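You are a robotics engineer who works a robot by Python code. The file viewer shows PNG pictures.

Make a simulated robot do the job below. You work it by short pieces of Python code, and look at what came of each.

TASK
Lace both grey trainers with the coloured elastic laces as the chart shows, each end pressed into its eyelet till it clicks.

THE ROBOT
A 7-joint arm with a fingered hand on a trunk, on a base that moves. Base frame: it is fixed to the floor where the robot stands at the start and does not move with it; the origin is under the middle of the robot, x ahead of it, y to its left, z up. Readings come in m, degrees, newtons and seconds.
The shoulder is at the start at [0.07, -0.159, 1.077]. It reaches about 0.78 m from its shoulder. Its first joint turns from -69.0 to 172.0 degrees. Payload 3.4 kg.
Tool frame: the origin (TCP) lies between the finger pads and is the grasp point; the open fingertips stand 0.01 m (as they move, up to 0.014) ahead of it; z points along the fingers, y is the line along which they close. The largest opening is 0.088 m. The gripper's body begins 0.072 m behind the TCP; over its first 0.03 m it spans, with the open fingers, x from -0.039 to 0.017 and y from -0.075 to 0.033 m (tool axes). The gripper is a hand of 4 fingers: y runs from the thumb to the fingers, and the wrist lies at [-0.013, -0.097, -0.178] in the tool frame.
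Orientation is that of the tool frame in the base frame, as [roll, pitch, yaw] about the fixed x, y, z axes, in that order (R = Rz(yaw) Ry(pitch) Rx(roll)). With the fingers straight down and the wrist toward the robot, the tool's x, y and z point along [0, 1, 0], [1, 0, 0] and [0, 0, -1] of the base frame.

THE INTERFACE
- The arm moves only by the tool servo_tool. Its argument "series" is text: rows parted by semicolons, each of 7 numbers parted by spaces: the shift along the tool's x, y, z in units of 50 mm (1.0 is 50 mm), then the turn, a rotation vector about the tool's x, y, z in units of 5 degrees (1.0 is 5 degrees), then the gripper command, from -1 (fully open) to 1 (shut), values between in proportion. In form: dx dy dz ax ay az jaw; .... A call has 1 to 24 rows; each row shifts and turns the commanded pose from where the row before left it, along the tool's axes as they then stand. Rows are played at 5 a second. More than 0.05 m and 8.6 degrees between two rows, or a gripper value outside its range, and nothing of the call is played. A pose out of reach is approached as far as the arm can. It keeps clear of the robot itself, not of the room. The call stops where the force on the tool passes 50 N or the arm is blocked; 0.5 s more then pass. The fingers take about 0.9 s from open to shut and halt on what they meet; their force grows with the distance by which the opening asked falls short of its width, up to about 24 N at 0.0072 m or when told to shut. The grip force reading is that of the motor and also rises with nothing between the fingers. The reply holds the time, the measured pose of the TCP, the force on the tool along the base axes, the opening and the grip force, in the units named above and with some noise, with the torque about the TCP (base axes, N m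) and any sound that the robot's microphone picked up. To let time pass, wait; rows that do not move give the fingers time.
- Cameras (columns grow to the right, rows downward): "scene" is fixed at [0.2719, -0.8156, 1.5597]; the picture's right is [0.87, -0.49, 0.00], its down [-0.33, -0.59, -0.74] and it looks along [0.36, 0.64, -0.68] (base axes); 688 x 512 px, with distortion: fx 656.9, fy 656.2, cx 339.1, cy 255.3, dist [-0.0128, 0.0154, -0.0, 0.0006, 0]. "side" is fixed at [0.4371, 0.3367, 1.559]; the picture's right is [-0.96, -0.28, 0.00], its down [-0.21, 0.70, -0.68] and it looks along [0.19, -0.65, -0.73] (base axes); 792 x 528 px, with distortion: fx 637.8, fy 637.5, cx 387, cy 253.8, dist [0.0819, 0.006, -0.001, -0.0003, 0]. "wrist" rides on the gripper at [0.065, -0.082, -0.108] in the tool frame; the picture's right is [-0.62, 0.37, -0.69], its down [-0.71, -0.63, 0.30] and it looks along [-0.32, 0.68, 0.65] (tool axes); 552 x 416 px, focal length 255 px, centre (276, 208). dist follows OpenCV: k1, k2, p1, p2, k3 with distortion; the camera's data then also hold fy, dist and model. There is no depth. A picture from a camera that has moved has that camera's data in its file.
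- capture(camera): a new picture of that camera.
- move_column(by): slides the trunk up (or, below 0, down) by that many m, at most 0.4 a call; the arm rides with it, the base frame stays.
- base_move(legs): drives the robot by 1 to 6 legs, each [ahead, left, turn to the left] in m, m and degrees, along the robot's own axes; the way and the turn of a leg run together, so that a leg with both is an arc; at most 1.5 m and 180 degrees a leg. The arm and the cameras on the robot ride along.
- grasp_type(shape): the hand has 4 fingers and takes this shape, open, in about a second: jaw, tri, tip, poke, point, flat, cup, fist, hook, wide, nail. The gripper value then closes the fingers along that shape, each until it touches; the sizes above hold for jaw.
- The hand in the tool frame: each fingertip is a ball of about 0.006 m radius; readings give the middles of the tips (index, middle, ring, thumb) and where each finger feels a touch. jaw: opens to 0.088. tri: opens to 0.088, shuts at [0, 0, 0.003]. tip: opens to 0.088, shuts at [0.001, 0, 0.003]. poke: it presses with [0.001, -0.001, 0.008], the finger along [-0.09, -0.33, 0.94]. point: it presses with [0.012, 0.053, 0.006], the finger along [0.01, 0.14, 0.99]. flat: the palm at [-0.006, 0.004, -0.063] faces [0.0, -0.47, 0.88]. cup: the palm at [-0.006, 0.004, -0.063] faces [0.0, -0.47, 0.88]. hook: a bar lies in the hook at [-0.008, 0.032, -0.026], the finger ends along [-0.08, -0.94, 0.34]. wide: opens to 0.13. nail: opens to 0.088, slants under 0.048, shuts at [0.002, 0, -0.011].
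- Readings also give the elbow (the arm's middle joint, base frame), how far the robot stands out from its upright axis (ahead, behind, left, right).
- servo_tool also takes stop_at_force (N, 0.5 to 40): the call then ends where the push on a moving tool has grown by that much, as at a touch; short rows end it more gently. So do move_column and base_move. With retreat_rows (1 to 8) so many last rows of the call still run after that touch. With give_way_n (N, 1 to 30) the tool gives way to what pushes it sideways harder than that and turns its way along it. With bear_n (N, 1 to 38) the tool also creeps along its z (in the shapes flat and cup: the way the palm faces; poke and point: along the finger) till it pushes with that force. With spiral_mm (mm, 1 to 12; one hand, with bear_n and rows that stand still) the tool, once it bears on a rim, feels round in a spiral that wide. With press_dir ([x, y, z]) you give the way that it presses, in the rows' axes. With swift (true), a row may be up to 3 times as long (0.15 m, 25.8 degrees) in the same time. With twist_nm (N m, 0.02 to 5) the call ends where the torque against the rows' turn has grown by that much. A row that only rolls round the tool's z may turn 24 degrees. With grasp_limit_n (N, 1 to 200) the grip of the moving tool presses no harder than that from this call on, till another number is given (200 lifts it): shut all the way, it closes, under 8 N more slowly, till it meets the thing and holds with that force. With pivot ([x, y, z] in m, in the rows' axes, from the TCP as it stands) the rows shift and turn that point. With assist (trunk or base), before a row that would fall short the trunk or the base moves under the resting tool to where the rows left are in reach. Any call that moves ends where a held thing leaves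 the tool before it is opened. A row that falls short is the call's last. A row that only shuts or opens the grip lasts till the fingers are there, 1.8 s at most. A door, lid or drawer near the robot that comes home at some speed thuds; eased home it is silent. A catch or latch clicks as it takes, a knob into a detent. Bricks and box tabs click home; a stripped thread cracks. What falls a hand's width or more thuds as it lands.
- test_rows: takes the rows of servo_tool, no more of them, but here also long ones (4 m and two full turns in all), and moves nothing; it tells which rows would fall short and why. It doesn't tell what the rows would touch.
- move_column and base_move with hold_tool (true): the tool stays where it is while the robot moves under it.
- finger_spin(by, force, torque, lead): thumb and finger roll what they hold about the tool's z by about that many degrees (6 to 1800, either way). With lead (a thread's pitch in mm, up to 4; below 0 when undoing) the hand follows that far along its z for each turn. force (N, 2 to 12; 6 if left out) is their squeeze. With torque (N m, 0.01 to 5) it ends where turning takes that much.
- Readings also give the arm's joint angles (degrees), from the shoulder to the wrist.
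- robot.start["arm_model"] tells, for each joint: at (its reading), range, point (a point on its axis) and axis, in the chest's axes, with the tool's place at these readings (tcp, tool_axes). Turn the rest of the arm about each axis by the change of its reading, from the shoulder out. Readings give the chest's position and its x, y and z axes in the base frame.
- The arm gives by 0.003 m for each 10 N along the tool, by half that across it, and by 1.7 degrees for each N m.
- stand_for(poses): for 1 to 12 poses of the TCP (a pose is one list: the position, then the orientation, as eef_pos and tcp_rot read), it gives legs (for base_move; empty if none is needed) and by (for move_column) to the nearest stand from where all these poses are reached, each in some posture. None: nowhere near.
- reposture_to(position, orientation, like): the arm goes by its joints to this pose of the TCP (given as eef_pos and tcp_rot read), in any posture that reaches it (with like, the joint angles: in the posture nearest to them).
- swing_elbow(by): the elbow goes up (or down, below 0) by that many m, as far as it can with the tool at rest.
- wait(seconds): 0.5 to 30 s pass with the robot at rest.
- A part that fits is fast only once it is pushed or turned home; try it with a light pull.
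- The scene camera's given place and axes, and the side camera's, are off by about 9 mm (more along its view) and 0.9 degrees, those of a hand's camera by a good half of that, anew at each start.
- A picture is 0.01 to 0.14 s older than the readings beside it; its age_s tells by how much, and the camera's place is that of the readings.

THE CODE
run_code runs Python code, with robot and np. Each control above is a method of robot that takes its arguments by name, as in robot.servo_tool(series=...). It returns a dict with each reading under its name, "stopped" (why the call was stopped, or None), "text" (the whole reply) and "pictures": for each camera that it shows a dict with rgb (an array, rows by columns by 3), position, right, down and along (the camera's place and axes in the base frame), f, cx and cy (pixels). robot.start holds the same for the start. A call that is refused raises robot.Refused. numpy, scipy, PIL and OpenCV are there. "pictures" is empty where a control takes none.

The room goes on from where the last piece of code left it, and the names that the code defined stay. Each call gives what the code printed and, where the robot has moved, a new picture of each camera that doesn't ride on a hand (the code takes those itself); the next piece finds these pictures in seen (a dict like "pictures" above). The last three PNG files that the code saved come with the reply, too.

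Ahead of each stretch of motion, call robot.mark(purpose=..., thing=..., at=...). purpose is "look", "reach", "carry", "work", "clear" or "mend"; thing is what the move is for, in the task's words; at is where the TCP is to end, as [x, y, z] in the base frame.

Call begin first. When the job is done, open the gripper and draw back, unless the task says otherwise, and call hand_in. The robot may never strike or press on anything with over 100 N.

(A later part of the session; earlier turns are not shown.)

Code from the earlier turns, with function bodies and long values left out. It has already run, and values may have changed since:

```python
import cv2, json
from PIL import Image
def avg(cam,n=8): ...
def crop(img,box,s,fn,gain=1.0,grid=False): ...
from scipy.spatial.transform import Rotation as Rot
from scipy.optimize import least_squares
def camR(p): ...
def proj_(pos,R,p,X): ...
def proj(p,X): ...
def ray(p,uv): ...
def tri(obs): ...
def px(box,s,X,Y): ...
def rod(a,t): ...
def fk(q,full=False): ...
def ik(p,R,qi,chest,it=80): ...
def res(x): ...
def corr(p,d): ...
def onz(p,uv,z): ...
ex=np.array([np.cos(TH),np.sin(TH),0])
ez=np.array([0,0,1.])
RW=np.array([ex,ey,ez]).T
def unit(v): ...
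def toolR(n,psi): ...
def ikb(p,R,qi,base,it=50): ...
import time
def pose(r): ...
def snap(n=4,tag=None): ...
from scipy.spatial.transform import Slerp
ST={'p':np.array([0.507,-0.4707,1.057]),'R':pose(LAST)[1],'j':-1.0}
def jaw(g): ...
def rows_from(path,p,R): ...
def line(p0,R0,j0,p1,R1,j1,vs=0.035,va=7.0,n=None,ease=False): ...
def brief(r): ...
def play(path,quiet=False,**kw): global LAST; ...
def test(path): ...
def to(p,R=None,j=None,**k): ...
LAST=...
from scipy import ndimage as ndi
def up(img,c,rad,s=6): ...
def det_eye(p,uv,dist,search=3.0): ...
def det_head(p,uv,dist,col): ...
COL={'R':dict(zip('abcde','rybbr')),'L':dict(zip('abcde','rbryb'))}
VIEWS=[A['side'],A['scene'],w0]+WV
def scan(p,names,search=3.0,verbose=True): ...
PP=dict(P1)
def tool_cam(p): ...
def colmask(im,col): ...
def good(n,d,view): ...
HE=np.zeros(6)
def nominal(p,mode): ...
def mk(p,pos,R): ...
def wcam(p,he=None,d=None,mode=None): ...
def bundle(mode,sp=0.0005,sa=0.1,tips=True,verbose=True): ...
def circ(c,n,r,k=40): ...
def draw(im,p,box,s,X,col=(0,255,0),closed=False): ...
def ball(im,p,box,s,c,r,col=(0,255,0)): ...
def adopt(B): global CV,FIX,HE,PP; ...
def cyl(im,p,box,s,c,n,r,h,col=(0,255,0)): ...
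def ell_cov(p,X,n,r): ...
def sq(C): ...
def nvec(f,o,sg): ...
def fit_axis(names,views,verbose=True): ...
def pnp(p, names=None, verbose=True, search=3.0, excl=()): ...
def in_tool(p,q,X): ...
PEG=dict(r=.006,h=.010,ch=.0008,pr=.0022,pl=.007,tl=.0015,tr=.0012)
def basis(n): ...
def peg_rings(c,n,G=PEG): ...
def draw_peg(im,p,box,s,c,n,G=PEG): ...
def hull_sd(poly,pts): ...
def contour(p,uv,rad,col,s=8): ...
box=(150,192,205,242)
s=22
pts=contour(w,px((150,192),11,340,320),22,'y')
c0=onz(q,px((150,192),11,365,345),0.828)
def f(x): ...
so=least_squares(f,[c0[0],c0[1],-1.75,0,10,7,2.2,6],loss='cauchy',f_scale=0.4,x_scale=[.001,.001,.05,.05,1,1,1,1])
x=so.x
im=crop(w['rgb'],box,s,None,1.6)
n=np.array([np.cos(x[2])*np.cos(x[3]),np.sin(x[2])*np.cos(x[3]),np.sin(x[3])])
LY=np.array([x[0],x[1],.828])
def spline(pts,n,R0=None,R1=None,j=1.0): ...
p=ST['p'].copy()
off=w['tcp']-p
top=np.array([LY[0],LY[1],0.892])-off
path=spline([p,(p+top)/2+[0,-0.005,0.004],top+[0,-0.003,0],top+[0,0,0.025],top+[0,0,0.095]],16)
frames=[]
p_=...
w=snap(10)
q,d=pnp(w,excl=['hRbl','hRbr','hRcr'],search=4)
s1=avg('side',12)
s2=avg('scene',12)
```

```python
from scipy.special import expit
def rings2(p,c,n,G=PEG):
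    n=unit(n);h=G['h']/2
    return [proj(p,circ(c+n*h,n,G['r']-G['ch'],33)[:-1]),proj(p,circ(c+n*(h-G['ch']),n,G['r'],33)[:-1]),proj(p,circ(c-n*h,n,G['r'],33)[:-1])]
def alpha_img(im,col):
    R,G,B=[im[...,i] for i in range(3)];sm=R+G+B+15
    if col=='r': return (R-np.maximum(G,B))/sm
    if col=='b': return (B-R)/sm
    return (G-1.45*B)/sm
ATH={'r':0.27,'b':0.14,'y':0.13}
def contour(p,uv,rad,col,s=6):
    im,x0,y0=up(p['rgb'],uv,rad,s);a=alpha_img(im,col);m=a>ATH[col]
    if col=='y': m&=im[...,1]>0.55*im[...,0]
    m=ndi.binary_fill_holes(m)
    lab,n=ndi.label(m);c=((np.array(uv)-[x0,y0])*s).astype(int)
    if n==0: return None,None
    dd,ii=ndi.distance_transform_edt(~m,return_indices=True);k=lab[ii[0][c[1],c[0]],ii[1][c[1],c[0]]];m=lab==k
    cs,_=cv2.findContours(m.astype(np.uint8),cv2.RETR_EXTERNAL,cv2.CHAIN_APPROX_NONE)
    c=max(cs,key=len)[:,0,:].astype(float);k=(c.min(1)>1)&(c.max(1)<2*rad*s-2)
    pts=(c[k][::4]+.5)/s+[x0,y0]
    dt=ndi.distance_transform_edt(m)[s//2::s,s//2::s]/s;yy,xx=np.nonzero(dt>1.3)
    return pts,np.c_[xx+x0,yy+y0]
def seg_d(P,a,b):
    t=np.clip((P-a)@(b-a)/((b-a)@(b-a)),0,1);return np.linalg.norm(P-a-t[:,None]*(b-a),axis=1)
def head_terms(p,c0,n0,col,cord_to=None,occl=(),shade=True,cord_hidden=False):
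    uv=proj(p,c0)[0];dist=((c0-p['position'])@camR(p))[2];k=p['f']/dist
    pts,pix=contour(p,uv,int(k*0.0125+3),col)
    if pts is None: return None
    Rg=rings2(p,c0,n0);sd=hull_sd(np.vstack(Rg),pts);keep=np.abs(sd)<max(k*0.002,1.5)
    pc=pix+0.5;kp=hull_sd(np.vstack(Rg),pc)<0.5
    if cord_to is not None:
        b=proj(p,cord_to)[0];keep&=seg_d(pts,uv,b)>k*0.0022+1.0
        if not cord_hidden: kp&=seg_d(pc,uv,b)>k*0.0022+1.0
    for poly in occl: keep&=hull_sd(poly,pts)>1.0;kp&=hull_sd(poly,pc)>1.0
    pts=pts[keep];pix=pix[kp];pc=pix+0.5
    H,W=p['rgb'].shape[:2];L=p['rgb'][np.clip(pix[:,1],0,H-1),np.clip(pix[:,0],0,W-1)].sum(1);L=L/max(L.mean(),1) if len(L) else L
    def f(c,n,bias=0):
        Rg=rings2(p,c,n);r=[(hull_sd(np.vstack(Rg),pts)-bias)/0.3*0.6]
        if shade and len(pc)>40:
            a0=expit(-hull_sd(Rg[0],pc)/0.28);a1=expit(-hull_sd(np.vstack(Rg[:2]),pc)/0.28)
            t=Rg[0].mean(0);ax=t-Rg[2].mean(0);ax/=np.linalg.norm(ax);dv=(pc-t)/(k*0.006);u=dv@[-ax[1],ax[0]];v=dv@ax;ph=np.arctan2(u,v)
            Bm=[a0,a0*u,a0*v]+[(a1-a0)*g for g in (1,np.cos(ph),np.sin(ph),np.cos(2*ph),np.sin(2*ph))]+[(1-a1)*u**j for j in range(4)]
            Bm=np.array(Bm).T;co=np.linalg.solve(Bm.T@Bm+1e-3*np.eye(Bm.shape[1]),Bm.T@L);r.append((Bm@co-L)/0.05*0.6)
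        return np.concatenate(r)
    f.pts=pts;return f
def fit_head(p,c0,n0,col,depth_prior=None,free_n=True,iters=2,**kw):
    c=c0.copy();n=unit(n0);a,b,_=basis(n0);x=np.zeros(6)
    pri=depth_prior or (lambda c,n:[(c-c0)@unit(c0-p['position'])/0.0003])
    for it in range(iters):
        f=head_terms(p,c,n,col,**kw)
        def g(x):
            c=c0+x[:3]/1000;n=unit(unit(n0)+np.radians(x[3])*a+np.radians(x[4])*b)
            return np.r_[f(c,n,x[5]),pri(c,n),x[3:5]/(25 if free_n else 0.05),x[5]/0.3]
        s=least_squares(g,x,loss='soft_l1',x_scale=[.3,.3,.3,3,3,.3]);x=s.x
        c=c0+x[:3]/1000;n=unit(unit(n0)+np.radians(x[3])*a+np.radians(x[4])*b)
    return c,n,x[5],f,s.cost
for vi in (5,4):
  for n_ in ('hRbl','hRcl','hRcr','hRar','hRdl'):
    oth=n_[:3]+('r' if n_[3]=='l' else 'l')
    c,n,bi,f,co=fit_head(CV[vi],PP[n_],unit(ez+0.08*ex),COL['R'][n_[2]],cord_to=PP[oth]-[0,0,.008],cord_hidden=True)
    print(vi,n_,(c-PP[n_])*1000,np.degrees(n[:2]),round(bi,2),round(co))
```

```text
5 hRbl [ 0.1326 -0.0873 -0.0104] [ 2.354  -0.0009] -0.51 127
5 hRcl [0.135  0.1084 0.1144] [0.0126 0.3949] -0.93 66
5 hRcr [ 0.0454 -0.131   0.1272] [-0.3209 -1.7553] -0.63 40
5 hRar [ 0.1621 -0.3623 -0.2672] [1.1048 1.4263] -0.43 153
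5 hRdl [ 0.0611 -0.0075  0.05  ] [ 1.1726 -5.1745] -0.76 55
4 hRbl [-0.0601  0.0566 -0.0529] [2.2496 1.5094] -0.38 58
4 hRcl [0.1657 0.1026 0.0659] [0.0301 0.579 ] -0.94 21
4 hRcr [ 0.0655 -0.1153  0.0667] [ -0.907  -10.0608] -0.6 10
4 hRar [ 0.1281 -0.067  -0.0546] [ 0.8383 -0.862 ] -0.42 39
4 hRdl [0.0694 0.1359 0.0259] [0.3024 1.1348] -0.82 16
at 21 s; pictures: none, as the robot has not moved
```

```python
ATH={'r':0.24,'b':0.07,'y':0.10}
THUMB=np.array([px((195,240),16,*a) for a in [(880,540),(920,470),(1000,415),(1080,405),(1250,435),(1360,510),(1300,880),(1000,850),(855,660)]])
for n in ('Rl4',): w['det'].pop(n,None)
VIEWS.append(w);B=bundle('tcp',sp=0.0008,sa=0.12);adopt(B);q=CV[-1]
def tool_to_world(p,q,t):
    p0_,R0_=wcam(p);Xc=R0_.T@(p['tcp']+p['R']@np.array(t)-p0_);return q['position']+camR(q)@Xc
def toolrot(p,q): return camR(q)@wcam(p)[1].T@p['R']
c0=tool_to_world(w,q,[0.002,-0.001,0.005]);Rt=toolrot(w,q);t0=tool_to_world(w,q,[0,0,0])
pri=lambda c,n:[((Rt.T@(c+n*0.0024-t0))[1]+0.0009)/0.0003]
ch,nh,bi,f1,co=fit_head(q,c0,-Rt[:,2],'y',pri,cord_to=c0-[0,0,.06],occl=[THUMB],cord_hidden=True)
print('held',Rt.T@(ch-t0)*1000,np.degrees(Rt.T@nh),bi,ch)
cg,ng,bi,f2,co=fit_head(q,ch-[0,0,.062],ez,'y',lambda c,n:(c-ch)[:2]/0.001,cord_to=ch);print('hang',(cg-ch)*1000,np.degrees(ng),bi,cg)
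box=(195,240,285,295);im=crop(w['rgb'],box,16,None,1.3);draw_peg(im,q,box,16,ch,nh);draw_peg(im,q,box,16,cg,ng)
for u in np.r_[f1.pts,f2.pts]: cv2.circle(im,tuple(np.round((u-box[:2])*16).astype(int)),1,(255,255,255),-1)
Image.fromarray(im).save('a.png')
ims=[]
for k,(s_,box) in enumerate([(s1,(420,160,456,220)),(s2,(349,285,385,345))]):
    cam=dict(CV[k],rgb=s_['rgb']);im=crop(s_['rgb'],box,18,None,1.6);draw_peg(im,cam,box,18,ch,nh);draw_peg(im,cam,box,18,cg,ez);ims.append(im)
Image.fromarray(np.hstack(ims)).save('b.png')
```

```text
tcp cost 26.7 rms [0.08 0.11 0.09 0.09 0.06 0.09 0.04]
 HE [-2.5987 -5.5523 -6.1819] [-0.0507 -0.2233 -0.7248]
[[ 0.71  0.86  1.02 -0.01  0.12 -0.01]
 [-0.63 -0.08 -0.09  0.17  0.09  0.  ]
 [ 0.38 -0.09  0.34 -0.05  0.03 -0.01]
 [ 1.14  0.4   0.25 -0.   -0.03  0.03]
 [-0.34 -0.41 -0.69 -0.09 -0.01  0.  ]]
held [ 1.7982 -0.9044  6.0512] [ -3.8448   0.565  -57.1638] 0.3327094342028366 [ 0.5657 -0.3516  0.9817]
hang [  0.0342  -0.0345 -61.7303] [-2.1323 -0.4553 57.2543] 0.06063999850092119 [ 0.5657 -0.3517  0.9199]
at 21 s; pictures: a.png, b.png
```

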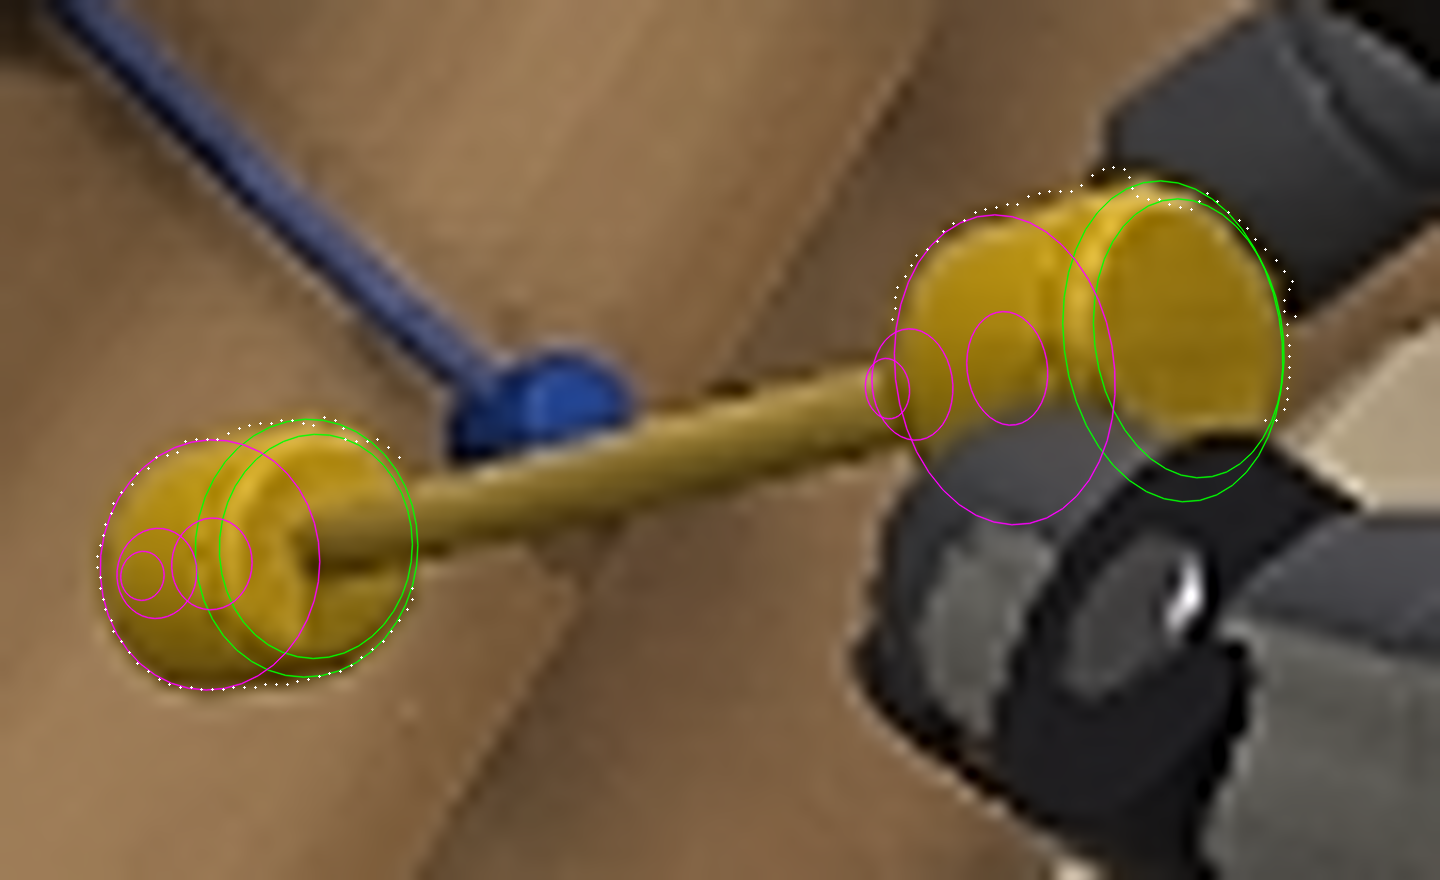

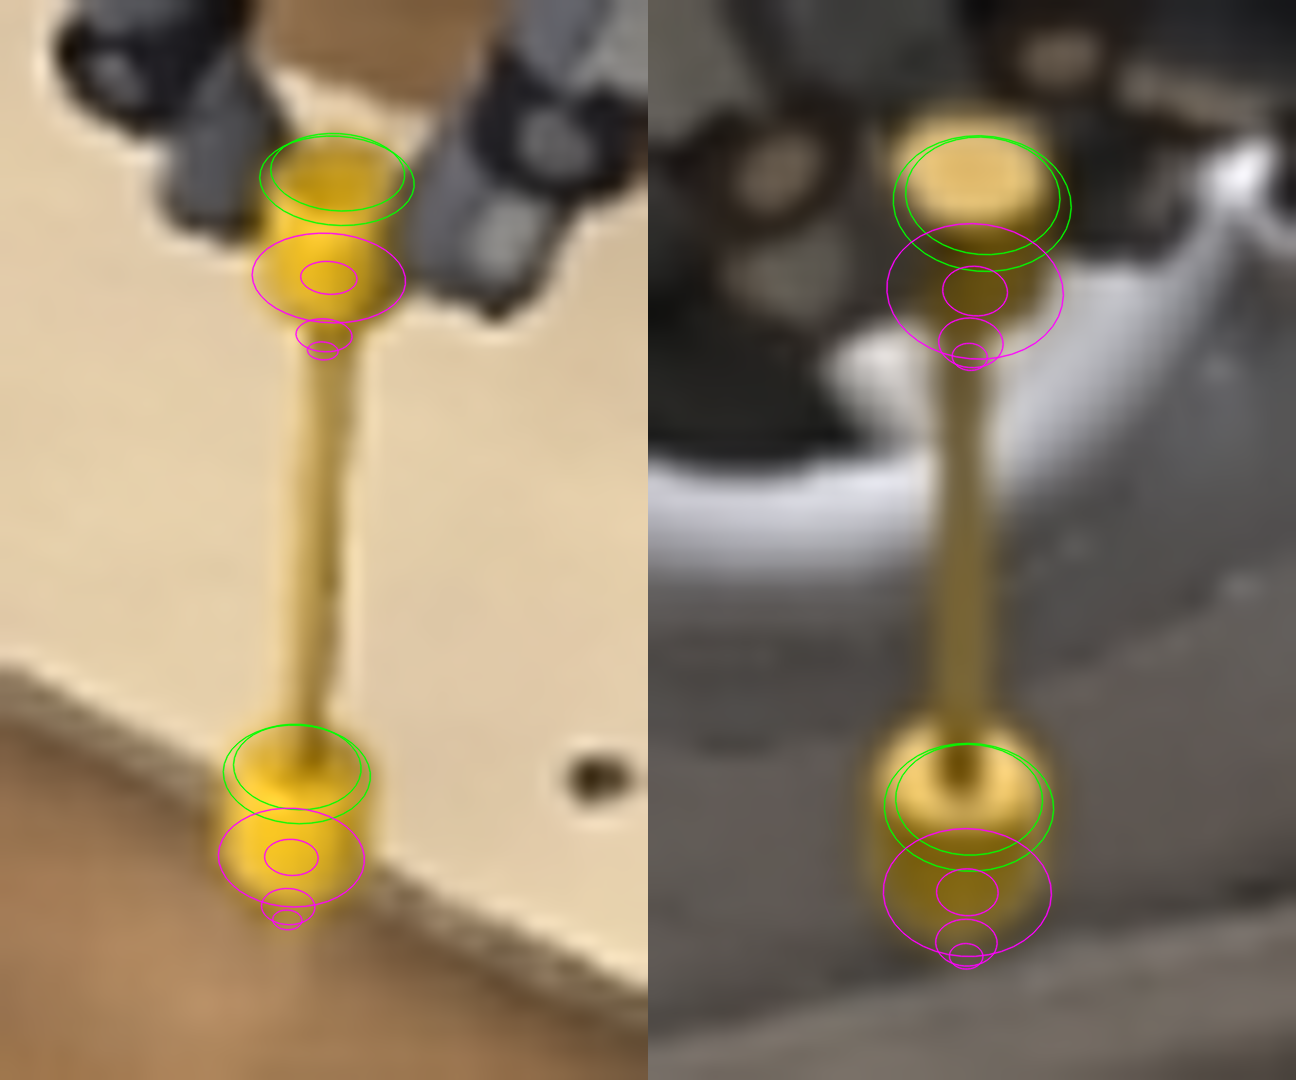

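```python
cs1=dict(CV[0],rgb=s1['rgb']);cs2=dict(CV[1],rgb=s2['rgb'])
def fit_multi(cams,c0,n0,col,cord_to=None,occl=None,free_n=False,prior=None,iters=2,hidden=False):
    c=c0.copy();n=unit(n0);a,b,_=basis(n0);x=np.zeros(5+len(cams))
    for it in range(iters):
        fs=[head_terms(p,c,n,col,cord_to=cord_to,occl=(occl or []) if 'dist' not in p else [],shade='dist' not in p,cord_hidden=hidden) for p in cams]
        def g(x):
            c=c0+x[:3]/1000;n=unit(unit(n0)+np.radians(x[3])*a+np.radians(x[4])*b)
            return np.concatenate([f(c,n,bi) for f,bi in zip(fs,x[5:]) if f is not None]+[x[3:5]/(25 if free_n else 0.05),x[5:]/0.3,x[:3]/5]+([np.array(prior(c,n))] if prior else []))
        s=least_squares(g,x,loss='soft_l1',x_scale=[.3,.3,.3,3,3]+[.3]*len(cams));x=s.x
        c=c0+x[:3]/1000;n=unit(unit(n0)+np.radians(x[3])*a+np.radians(x[4])*b)
    return c,n,x[5:],fs
g3,_,bi,fs=fit_multi([q,cs1,cs2],cg+0.0015*unit(q['position']-cg),ez,'y',cord_to=ch);print(g3,(g3-cg)*1000,bi)
g2,_,bi,fs=fit_multi([cs1,cs2],g3,ez,'y',cord_to=ch);print(g2,(g2-cg)*1000,bi)
X,e=tri([(q,proj(q,ch+nh*0.005)[0]),(cs2,px((349,285),18,970-648,172)),(cs1,px((420,160),18,333,172))]);print(X,(X-ch-nh*.005)*1000,e)
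print(Rt.T@(X-nh*.005-t0)*1000)
```

```text
[ 0.5653 -0.3511  0.9209] [-0.4169  0.5359  0.9588] [-0.0293  0.0935 -0.7483]
[ 0.5655 -0.3501  0.9201] [-0.1732  1.5997  0.1907] [-0.0543 -0.6457]
[ 0.5654 -0.3509  0.9878] [-0.2642  1.1132  1.0896] [0.867245031091908, 0.17230896447954255, 0.29905525935434074]
[ 2.8549 -1.3649  4.9705]
at 21 s; pictures: none, as the robot has not moved
```

```python
EY=[n for n in sorted(PP) if n[0]!='h']
GONE={'hRbl','hRbr'};FILLED=set()
def coarse(p,q,names):
    g=ndi.gaussian_filter(p['rgb'].mean(2),1.2);g2=ndi.gaussian_filter(p['rgb'].mean(2),5);g=(g+10)/(g2+10)
    X=np.array([PP[n] for n in names]);uv=proj(q,X);z=((X-q['position'])@camR(q))[:,2]
    k=(uv[:,0]>12)&(uv[:,0]<540)&(uv[:,1]>12)&(uv[:,1]<404)&(z>0.03);uv=uv[k]
    if len(uv)<2: return np.zeros(2)
    best=min(((ndi.map_coordinates(g,[uv[:,1]+dv-.5,uv[:,0]+du-.5],order=1).mean()+0.002*np.hypot(du,dv),du,dv) for du in np.arange(-7,7.1,.5) for dv in np.arange(-7,7.1,.5)))
    return np.array(best[1:])
def pnp(p,names=None,verbose=True,search=2.0,excl=(),eye=True):
    d=np.zeros(6);names=[n for n in (names or sorted(PP)) if n not in excl and n not in GONE and n not in FILLED]
    q=mk(p,*wcam(p,HE,d));en=[n for n in names if n[0]!='h']
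    sh=coarse(p,q,en) if (eye and en) else np.zeros(2)
    for it in range(2):
        q=mk(p,*wcam(p,HE,d))
        if it==0: q['cx']+=sh[0];q['cy']+=sh[1]
        det=scan(q,names,search if it==0 else 1.2,False)
        det={n:e for n,e in det.items() if good(n,e,9)}
        if not det: p['det']={};print('NO FEATURES');return mk(p,*wcam(p,HE,d)),d
        X=np.array([PP[n] for n in det]);UV=np.array([e['c'] for e in det.values()])
        f=lambda d:np.r_[((proj_(*wcam(p,HE,d),p,X)-UV)/0.25).ravel()]
        def ff(d,c):
            r=f(d).reshape(-1,2);m=np.linalg.norm(r,axis=1)+1e-9;r=r*(c*np.sqrt(np.log1p((m/c)**2))/m)[:,None]
            return np.r_[r.ravel(),d[:3]/0.0015,d[3:]/np.radians(0.25)]
        for c in ((10,2) if it==0 else (1.5,)): d=least_squares(ff,d,args=(c,),x_scale=0.001).x
    q=mk(p,*wcam(p,HE,d));e=np.linalg.norm(proj(q,X)-UV,axis=1)
    p['det']={n:v for (n,v),ee in zip(det.items(),e) if ee<0.8}
    if verbose: print('pnp mm',np.round(d[:3]*1000,2),'deg',np.round(np.degrees(d[3:]),2),' '.join('%s:%.1f'%(n,v) for n,v in zip(det,e)))
    return q,d
HT=np.array([0.0026,-0.0014,0.005]);CORD=0.0618
R45=toolR(ez,45)
E=PP['Rl1'];goal=E+[0,0,0.013+0.007+CORD]-R45@HT
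off=LAST['eef_pos']-ST['p'];print(off)
p=ST['p'].copy();g=goal-np.array([0,0.001,0.002])
path=spline([p,np.array([0.645,-0.322,0.999]),g+[-0.008,-0.006,0.016],g],16,R1=R45)
print(test(path))
robot.mark(purpose='carry',thing='yellow lace: hanging end over the left toe eyelet of the right trainer',at=list(goal))
play(path);time.sleep(0.5)
w=snap(6);q,d=pnp(w);crop(w['rgb'],(0,0,552,416),2.5,'a.png',1.4)
```

```text
[0.0016 0.0019 0.0036]
every row is in reach
fingertips at the last pose, as now bent (base frame): [[0.729, -0.258, 0.967], [0.726, -0.271, 1.019], [0.733, -0.284, 1.026], [0.714, -0.27, 0.968]]
clock=24.8 pos=[0.7241, -0.263, 0.97] rot=[179.8, -0.3, 124.5] force=[-0.4, -0.8, -0.2] gap=0.0082 force=7.3 joint angles=[138.2, 4.6, -37.1, 84.2, 67.0, -60.6, -100.4] | stopped: None | touch: [[0.0019, 0.0054, 0.0032], -, -, [0.0024, -0.0076, 0.0013]] / joints allow a turn about the tool's z of: [50.0, -70.0]
pnp mm [ 1.2  -0.23  0.53] deg [-0.14 -0.04  0.04] Ll1:0.1 Ll2:0.4 Lr1:0.1 Lr2:0.1 Lr3:0.1 Lr4:0.1 Lr5:0.2 Rl1:0.1 Rl2:0.1 Rl3:0.2 Rl4:4.7 Rl5:0.1 Rr1:0.2 Rr2:0.1 Rr3:0.1 Rr4:0.1 hLcl:5.6 hLdl:1.5 hLdr:4.4 hLel:0.2 hLer:0.0 hRel:0.1
at 26 s; pictures: scene, side, a.png
```

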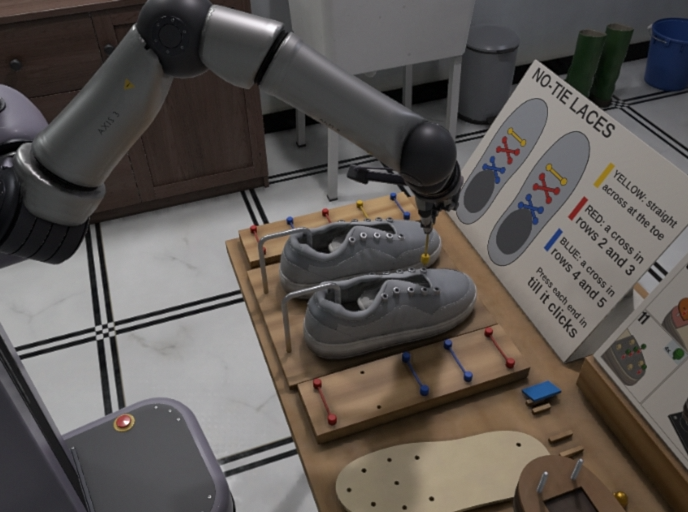

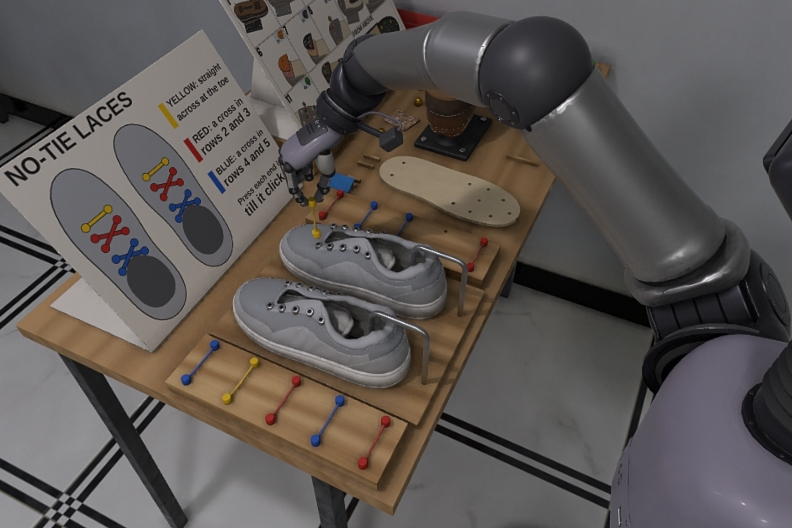

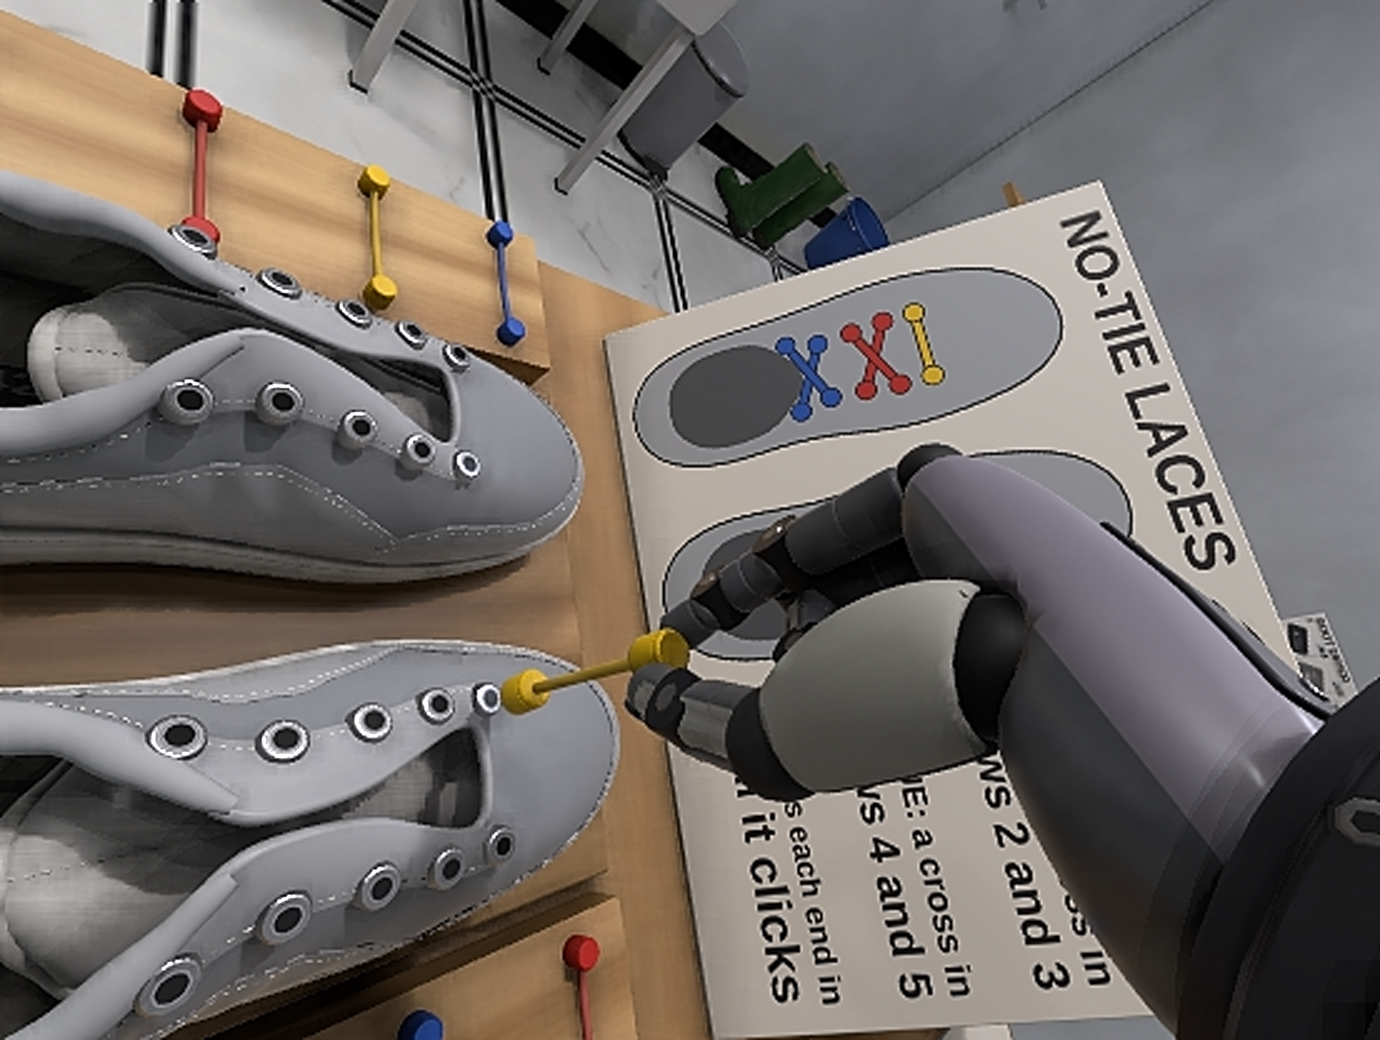

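```python
PP['Rl4']=PP['Ll4']+(PP['Rl3']-PP['Ll3']+PP['Rl5']-PP['Ll5'])/2
VIEWS.append(w);CV.append(q)
def redetect(i,excl=(),tol=1.0):
    det=scan(dict(CV[i],rgb=VIEWS[i]['rgb']),[n for n in sorted(PP) if n not in excl],1.5,False)
    VIEWS[i]['det']={n:e for n,e in det.items() if good(n,e,i) and np.linalg.norm(e['c']-e['pred'])<tol}
    return {n:np.round(e['c']-e['pred'],1) for n,e in det.items() if n not in VIEWS[i]['det']}
for i in range(len(VIEWS)): VIEWS[i]['det'].pop('Rl4',None)
for i in (0,4,6,7):
    e=scan(CV[i],['Rl4'],1.5)
    if 'Rl4' in e and good('Rl4',e['Rl4'],i) and np.linalg.norm(e['Rl4']['c']-e['Rl4']['pred'])<1.5: VIEWS[i]['det'].update(e)
print(redetect(7,excl=['hRbl','hRbr','hLcr'],tol=1.6))
B=bundle('tcp',sp=0.0008,sa=0.12);adopt(B);q=CV[-1]
for s in 'LR':
    o=(PP[s+'l1']+PP[s+'r1'])/2;print(s,o)
    for i in range(1,6): print(s,i,(PP[s+'l%d'%i]-o)@RW*1000,(PP[s+'r%d'%i]-o)@RW*1000)
for i in range(1,6):
    for s in 'RL':
        for sd_ in 'lr': fit_axis(['%s%s%d'%(s,sd_,i)],range(len(VIEWS)))
crop(w['rgb'],(50,245,290,416),6,'a.png',1.2)
```

```text
Rl4 [356.3 247.9] [-0.2  0.3] [0.8  0.92] 1.0
Rl4 [120.1  55.7] [-0.2 -0. ] [0.59 1.19] 0.93
Rl4 [158.4 129.9] [-0.1  0. ] [0.69 1.12] 0.97
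Rl4 [114.5 295.5] [ 0.2 -0.6] [1.   1.22] 1.0
{'Ll3': array([ 2.5, -4.7]), 'Ll4': array([-2.1, -5. ]), 'Ll5': array([ 0.8, -6.2]), 'Rr5': array([ 0.5, -0.6]), 'hLcl': array([-1.3, -5.4]), 'hLdr': array([-1.2, -4.2])}
tcp cost 30.4 rms [0.08 0.15 0.09 0.09 0.06 0.09 0.05 0.05]
 HE [-2.4893 -5.6237 -6.1569] [-0.0752 -0.2935 -0.8527]
[[ 0.99  0.63  1.26  0.05  0.11 -0.  ]
 [-0.51 -0.03 -0.1   0.22  0.1   0.  ]
 [ 0.16 -0.02  0.29 -0.03  0.03 -0.02]
 [ 0.71  0.44  0.27  0.   -0.04  0.02]
 [-0.58 -0.35 -0.8  -0.08 -0.01 -0.01]
 [ 0.61 -0.03  0.14 -0.04 -0.01  0.04]]
L [ 0.7396 -0.1588  0.8823]
L 1 [-0.2296 22.3522  0.233 ] [  0.2296 -22.3522  -0.233 ]
L 2 [-19.7546  22.633    6.24  ] [-19.8227 -22.6556   6.3532]
L 3 [-38.2863  18.1277   7.9054] [-40.4966 -20.7083  11.861 ]
L 4 [-60.6222  17.1575  13.7085] [-62.5215 -19.261   17.2063]
L 5 [-80.8591  22.2042  13.8836] [-82.7915 -23.4177  17.7461]
R [ 0.7168 -0.2847  0.8824]
R 1 [ 0.208  22.3632 -0.2823] [ -0.208  -22.3632   0.2823]
R 2 [-19.7443  22.6514   6.1893] [-19.7893 -22.7069   6.4017]
R 3 [-40.3899  20.5746  11.6049] [-40.4763 -20.8253  11.9155]
R 4 [-62.4636  19.2108  17.0303] [-62.6372 -19.8059  17.7246]
R 5 [-82.7687  23.4225  17.6569] [-83.0294 -25.179   18.4434]
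['Rl1'] [12.1   5.19  2.76] rms 0.113 5
['Rr1'] [4.79 3.61 2.55] rms 0.083 6
['Ll1'] [5.68 4.42 2.52] rms 0.017 3
['Lr1'] [12.51 -0.14  2.81] rms 0.064 4
['Rl2'] [ 2.53 12.07  2.66] rms 0.065 5
['Rr2'] [ 5.37 11.12  2.59] rms 0.083 7
['Ll2'] [ 6.22 10.69  2.53] rms 0.04 3
['Lr2'] [ 7.22 10.32  2.72] rms 0.074 4
['Rl3'] [ 0.55 12.64  2.65] rms 0.077 4
['Rr3'] [ 6.69 15.61  2.58] rms 0.065 7
['Ll3'] [ 9.75 19.65  2.49] rms 0.005 1
['Lr3'] [ 3.03 15.22  2.59] rms 0.064 4
['Rl4'] [ 1.78 19.38  2.69] rms 0.076 3
['Rr4'] [ 4.7  20.73  2.61] rms 0.089 7
['Ll4'] [ 5.27 17.17  2.5 ] rms 0.0 1
['Lr4'] [ 2.25 19.25  2.58] rms 0.068 4
['Rl5'] [ 7.66 23.37  2.67] rms 0.12 4
['Rr5'] [ 9.06 19.95  2.51] rms 0.076 5
['Ll5'] [ 7.42 17.49  2.47] rms 0.015 1
['Lr5'] [ 8.04 21.05  2.57] rms 0.063 4
at 26 s; pictures: a.png
```

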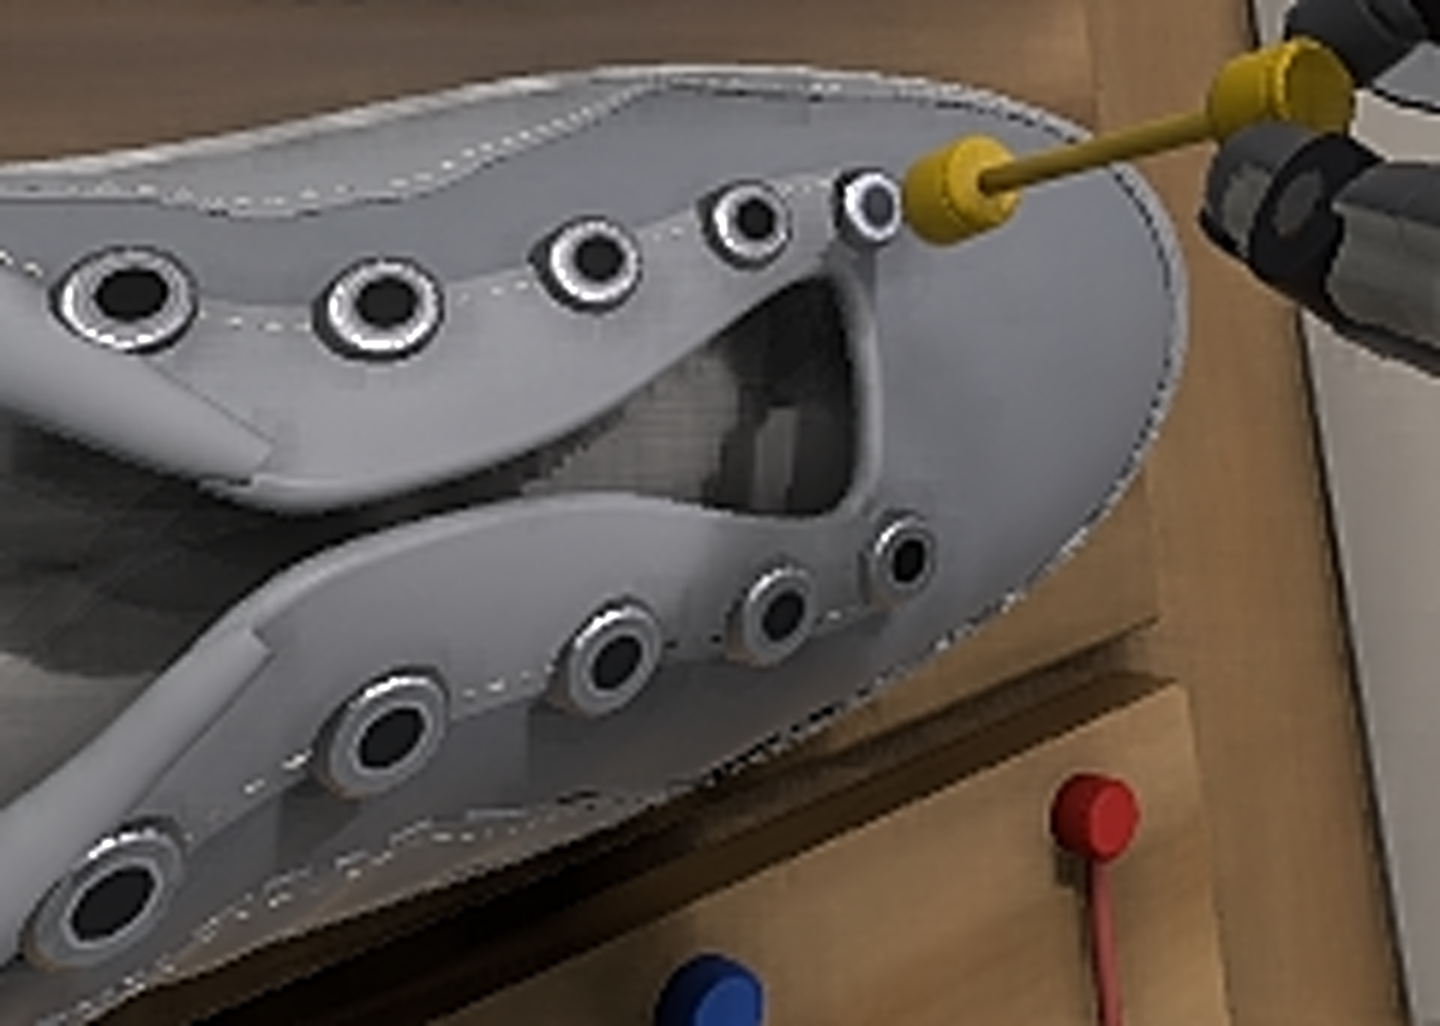

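```python
oL=(PP['Ll1']+PP['Lr1'])/2;oR=(PP['Rl1']+PP['Rr1'])/2
for i in (3,4,5): PP['Ll%d'%i]=oL+RW@(((PP['Rr%d'%i]-oR)@RW)*[1,-1,1])
zb=np.mean([PP[n][2] for n in PP if n.startswith('hR')])
for k in 'abcd':
    for sd_ in 'lr':
        n='hL'+k+sd_;PP[n]=PP['hLe'+sd_]-ex*0.066*('edcba'.index(k))
print(redetect(7,excl=['hRbl','hRbr','hLcr'],tol=1.6))
B=bundle('tcp',sp=0.0008,sa=0.12,verbose=False);adopt(B);q=CV[-1]
AXF={1:(6,4),2:(5,11),3:(4,14.5),4:(3,19.5),5:(8,20.5)}
def axis(n): return nvec(*AXF[int(n[2])],1 if n[1]=='l' else -1)
def fixedcams(n=6): return [dict(CV[k],rgb=avg(c,n)['rgb']) for k,c in enumerate(('side','scene'))]
def held(w,q,col,cord_to,ht,nt=None,hidden=True):
    Rt=toolrot(w,q);t0=tool_to_world(w,q,[0,0,0]);c0=t0+Rt@ht
    pri=lambda c,n:[((Rt.T@(c+n*0.0024-t0))[1]+0.0014)/0.0003]
    c,n,bi,f,co=fit_head(q,c0,Rt@(np.array([0,0,-1.]) if nt is None else nt),col,pri,cord_to=cord_to if cord_to is not None else c0-[0,0,.06],occl=[THUMB],cord_hidden=hidden)
    return c,n,Rt.T@(c-t0),Rt.T@n
def view3(q,fc,centre,pegs,eyes=(),fn='a.png',rw=0.035,rf=0.024):
    ims=[]
    for cam,r_,gain in [(q,rw,1.3)]+[(f,rf,1.6) for f in fc]:
        uv=proj(cam,centre)[0];k=cam['f']/((centre-cam['position'])@camR(cam))[2];rad=int(r_*k);H,W=cam['rgb'].shape[:2]
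        x0=int(np.clip(uv[0]-rad,0,W-2*rad));y0=int(np.clip(uv[1]-rad,0,H-2*rad));box=(x0,y0,x0+2*rad,y0+2*rad);sz=900 if cam is q else 450;s=sz/(2*rad)
        im=cv2.resize(crop(cam['rgb'],box,s,None,gain),(sz,sz))
        for c,n in pegs: draw_peg(im,cam,box,s,c,n)
        for e in eyes: draw(im,cam,box,s,circ(PP[e],axis(e),.0026),(0,255,255))
        ims.append(im)
    Image.fromarray(np.hstack([ims[0],np.vstack(ims[1:])]) if fc else ims[0]).save(fn)
def hang_meas(w,q,col,E,fc=None):
    global HT,NT
    ch,nh,HT,NT=held(w,q,col,None,HT)
    cg,ng,bi,f2,co=fit_head(q,ch-[0,0,CORD],ez,col,lambda c,n:np.r_[(c-ch)[:2]/0.002,(ch[2]-c[2]-CORD)/0.0003],cord_to=ch,free_n=False)
    print('held tool',np.round(HT*1000,1),'tilt',np.round(np.degrees(NT[:2]),1),'| hang-held',np.round((cg-ch)*1000,1),'| tip-eye (shoe axes)',np.round((cg-[0,0,.013]-PP[E])@RW*1000,2))
    if fc:
        g3,_,bi,fs=fit_multi([q]+fc,cg,ez,col,cord_to=ch);print('   3 cams: tip-eye',np.round((g3-[0,0,.013]-PP[E])@RW*1000,2),'len',round(1000*np.linalg.norm(g3-ch),1))
        return ch,nh,cg,g3
    return ch,nh,cg,cg
fc=fixedcams();ch,nh,cg,g3=hang_meas(w,q,'y','Rl1',fc)
view3(q,fc,g3,[(g3,ez),(ch,nh)],['Rl1','Rl2','Rr1'],rw=0.045)
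```

```text
{'Ll5': array([0.1, 0.6]), 'Rr5': array([ 0.4, -0.5])}
held tool [ 2.3 -1.4  4.5] tilt [-2.1  1.5] | hang-held [ -1.3  -1.2 -61.8] | tip-eye (shoe axes) [ 0.22 -0.44  8.62]
   3 cams: tip-eye [ 0.87 -0.33  7.63] len 62.8
at 26 s; pictures: a.png
```

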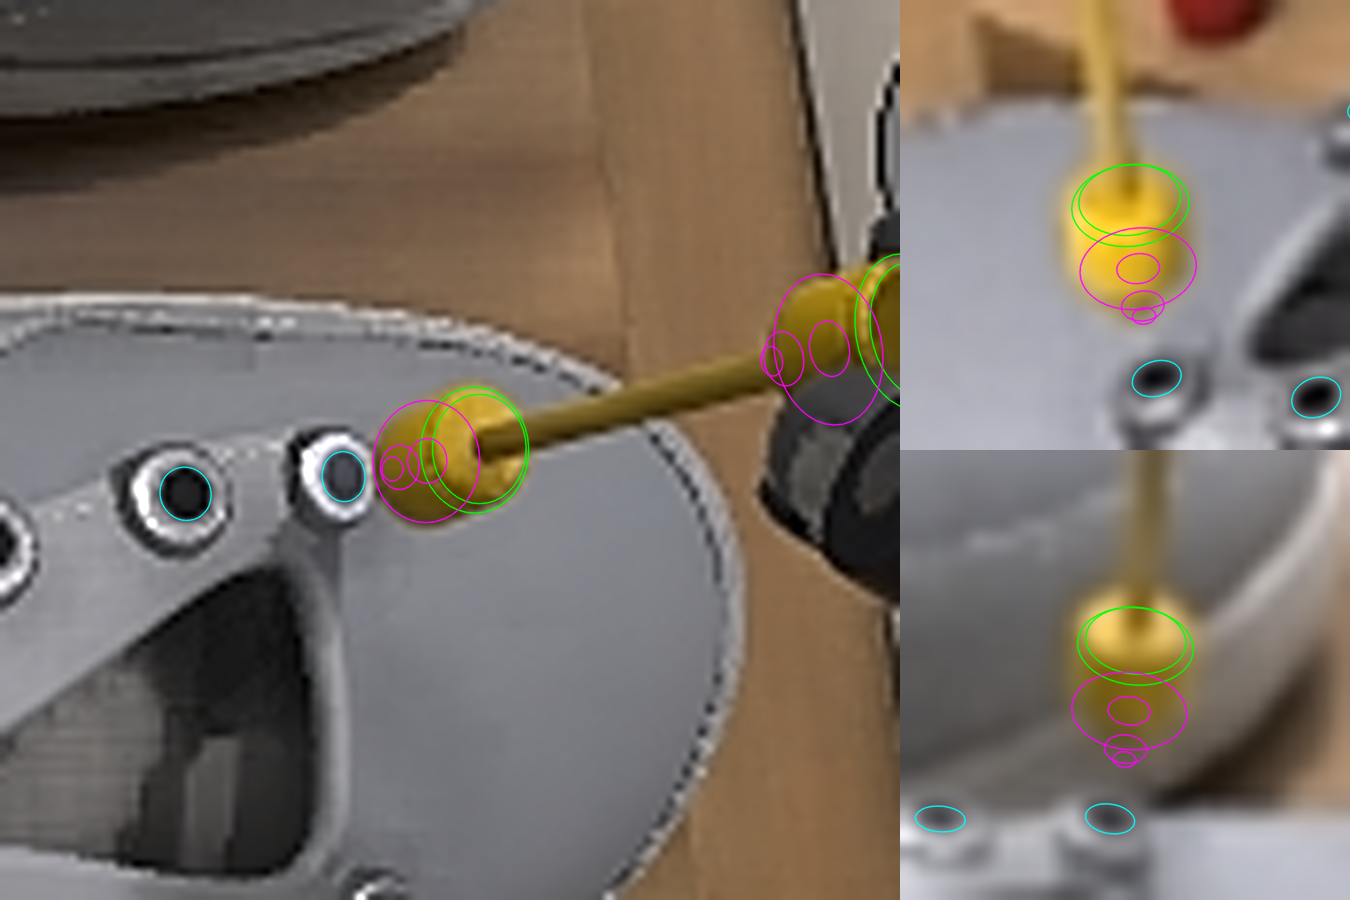

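```python
def hang_px(p,col,uv): 
    d=det_head(p,uv,0.2,col);return d['c']
uv=proj(q,cg)[0];print('old',hang_px(w,'y',uv))
for i in range(4):
    p_=robot.capture(camera='wrist')['pictures']['wrist'];print(hang_px(p_,'y',uv),p_['position'])
r=robot.wait(seconds=0.62);LAST=r;brief(r)
p_=robot.capture(camera='wrist')['pictures']['wrist'];print(hang_px(p_,'y',uv),p_['position'])
w=snap(6);q,d=pnp(w);fc=fixedcams();ch,nh,cg,g3=hang_meas(w,q,'y','Rl1',fc)
view3(q,fc,g3,[(g3,ez),(ch,nh)],['Rl1','Rl2','Rr1'],rw=0.055)
```

```text
old [209.8398 276.7964]
[210.7586 275.4186] [ 0.6212 -0.2579  1.0782]
[210.9482 275.4453] [ 0.6212 -0.2579  1.0782]
[210.9023 275.4603] [ 0.6212 -0.2579  1.0782]
[210.7982 275.4229] [ 0.6212 -0.2579  1.0782]
clock=26.9 pos=[0.7243, -0.263, 0.9701] rot=[179.7, -0.3, 124.5] force=[-0.2, 0.5, -0.2] gap=0.0081 force=7.1 joint angles=[138.2, 4.6, -37.1, 84.2, 67.0, -60.6, -100.4] | stopped: None | mean force: [0.01, 0.18, 0.05] / touch: [[0.0032, 0.0044, 0.0028], -, -, [0.0023, -0.007, 0.0016]]
[211.137  275.2108] [ 0.6212 -0.2579  1.0782]
pnp mm [0.26 0.08 0.13] deg [-0.11  0.08  0.04] Ll1:0.1 Ll2:0.1 Ll3:0.0 Ll4:0.1 Ll5:0.2 Lr1:0.0 Lr2:0.1 Lr3:0.0 Lr4:0.0 Lr5:0.1 Rl1:0.1 Rl2:0.0 Rl3:0.1 Rl4:0.1 Rl5:0.1 Rr1:0.1 Rr2:0.0 Rr3:0.0 Rr4:0.0 hLcl:0.1 hLdl:0.2 hLdr:0.2 hLel:0.1 hLer:0.0 hRel:0.0
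held tool [ 2.4 -1.3  4.4] tilt [-2.6  0.7] | hang-held [ -0.1  -0.5 -61.8] | tip-eye (shoe axes) [1.15 0.6  8.87]
   3 cams: tip-eye [1.18 0.61 8.75] len 61.9
at 27 s; pictures: scene, side, a.png
```

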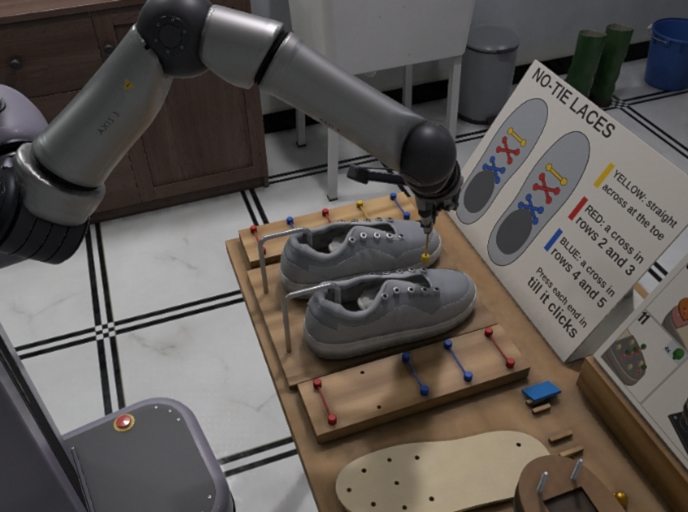

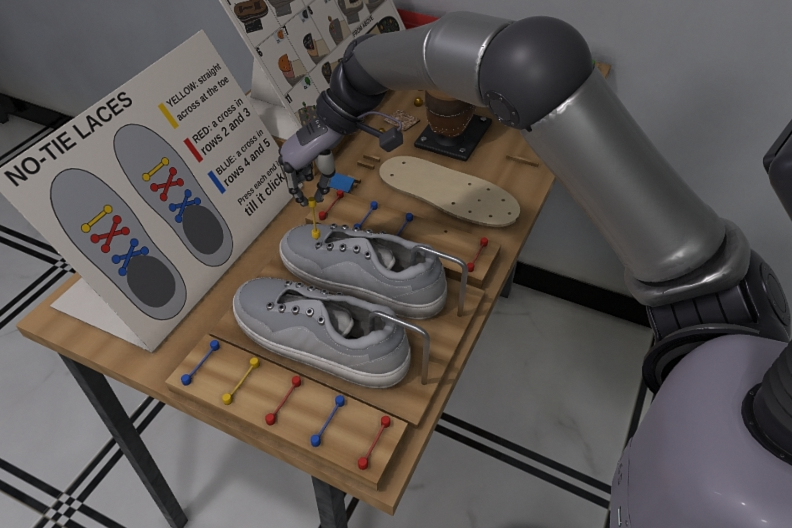

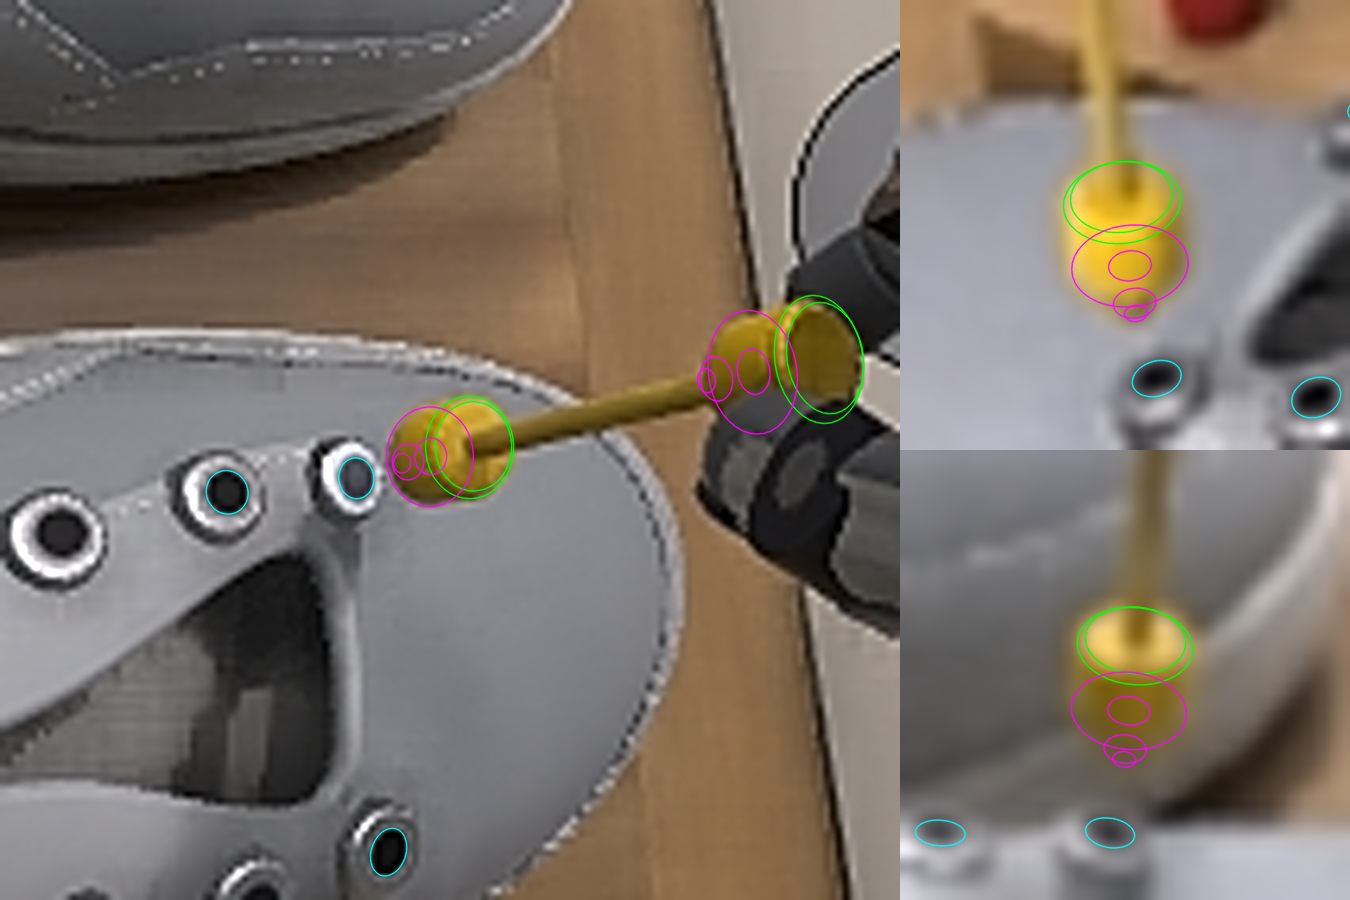

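```python
robot.mark(purpose='carry',thing='yellow lace: hanging end into the left toe eyelet',at=list(ST['p']-[0,0,0.018]))
def hold(n): return [(ST['p'],ST['R'],ST['j'])]*n
def tail(path,n): return path+[path[-1]]*n
dl=PP['Rl1']+[0,0,0.0015]-(g3-[0,0,.013])
p=ST['p'].copy();R=ST['R'];lat=dl*[1,1,0]
play(tail([(p+lat*a+dl*[0,0,1]*b,R,1.0) for a,b in ((.7,.3),(1,.65),(1,.9),(1,1))],4))
w=snap(4);q,d=pnp(w,excl=['Rl1']);fc=fixedcams(4);ch,nh,cg,g3=hang_meas(w,q,'y','Rl1',fc)
view3(q,fc,g3,[(g3,ez),(ch,nh)],['Rl1','Rl2','Rr1'],rw=0.03,rf=0.02)
```

```text
clock=28.6 pos=[0.7235, -0.2651, 0.9623] rot=[179.7, -0.3, 124.5] force=[0.3, -0.3, 0.5] gap=0.0081 force=6.5 joint angles=[137.7, 5.3, -36.7, 84.6, 67.3, -59.8, -101.6] | stopped: None | mean force: [0.27, 0.0, -0.14] / touch: [[0.0016, 0.0047, 0.0032], -, -, [0.0018, -0.0072, 0.0017]] / joints allow a turn about the tool's z of: [50.0, -70.0]
pnp mm [-0.18  0.23  0.03] deg [-0.07  0.09  0.04] Ll1:0.0 Ll2:0.1 Ll3:0.1 Ll4:0.1 Lr1:0.1 Lr2:0.1 Lr3:0.0 Lr4:0.0 Lr5:0.0 Rl2:0.1 Rl3:0.0 Rl4:0.1 Rl5:0.1 Rr1:0.1 Rr2:0.0 Rr3:0.0 Rr4:0.0 hLcl:0.1 hLdl:0.2 hLdr:0.2 hLel:0.1 hLer:0.1 hRel:0.0
held tool [ 2.3 -1.4  4.6] tilt [-2.3  3.4] | hang-held [  0.5   0.4 -61.8] | tip-eye (shoe axes) [ 0.77 -0.57  0.72]
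   3 cams: tip-eye [ 0.82 -0.56  0.58] len 62.0
at 29 s; pictures: scene, side, a.png
```

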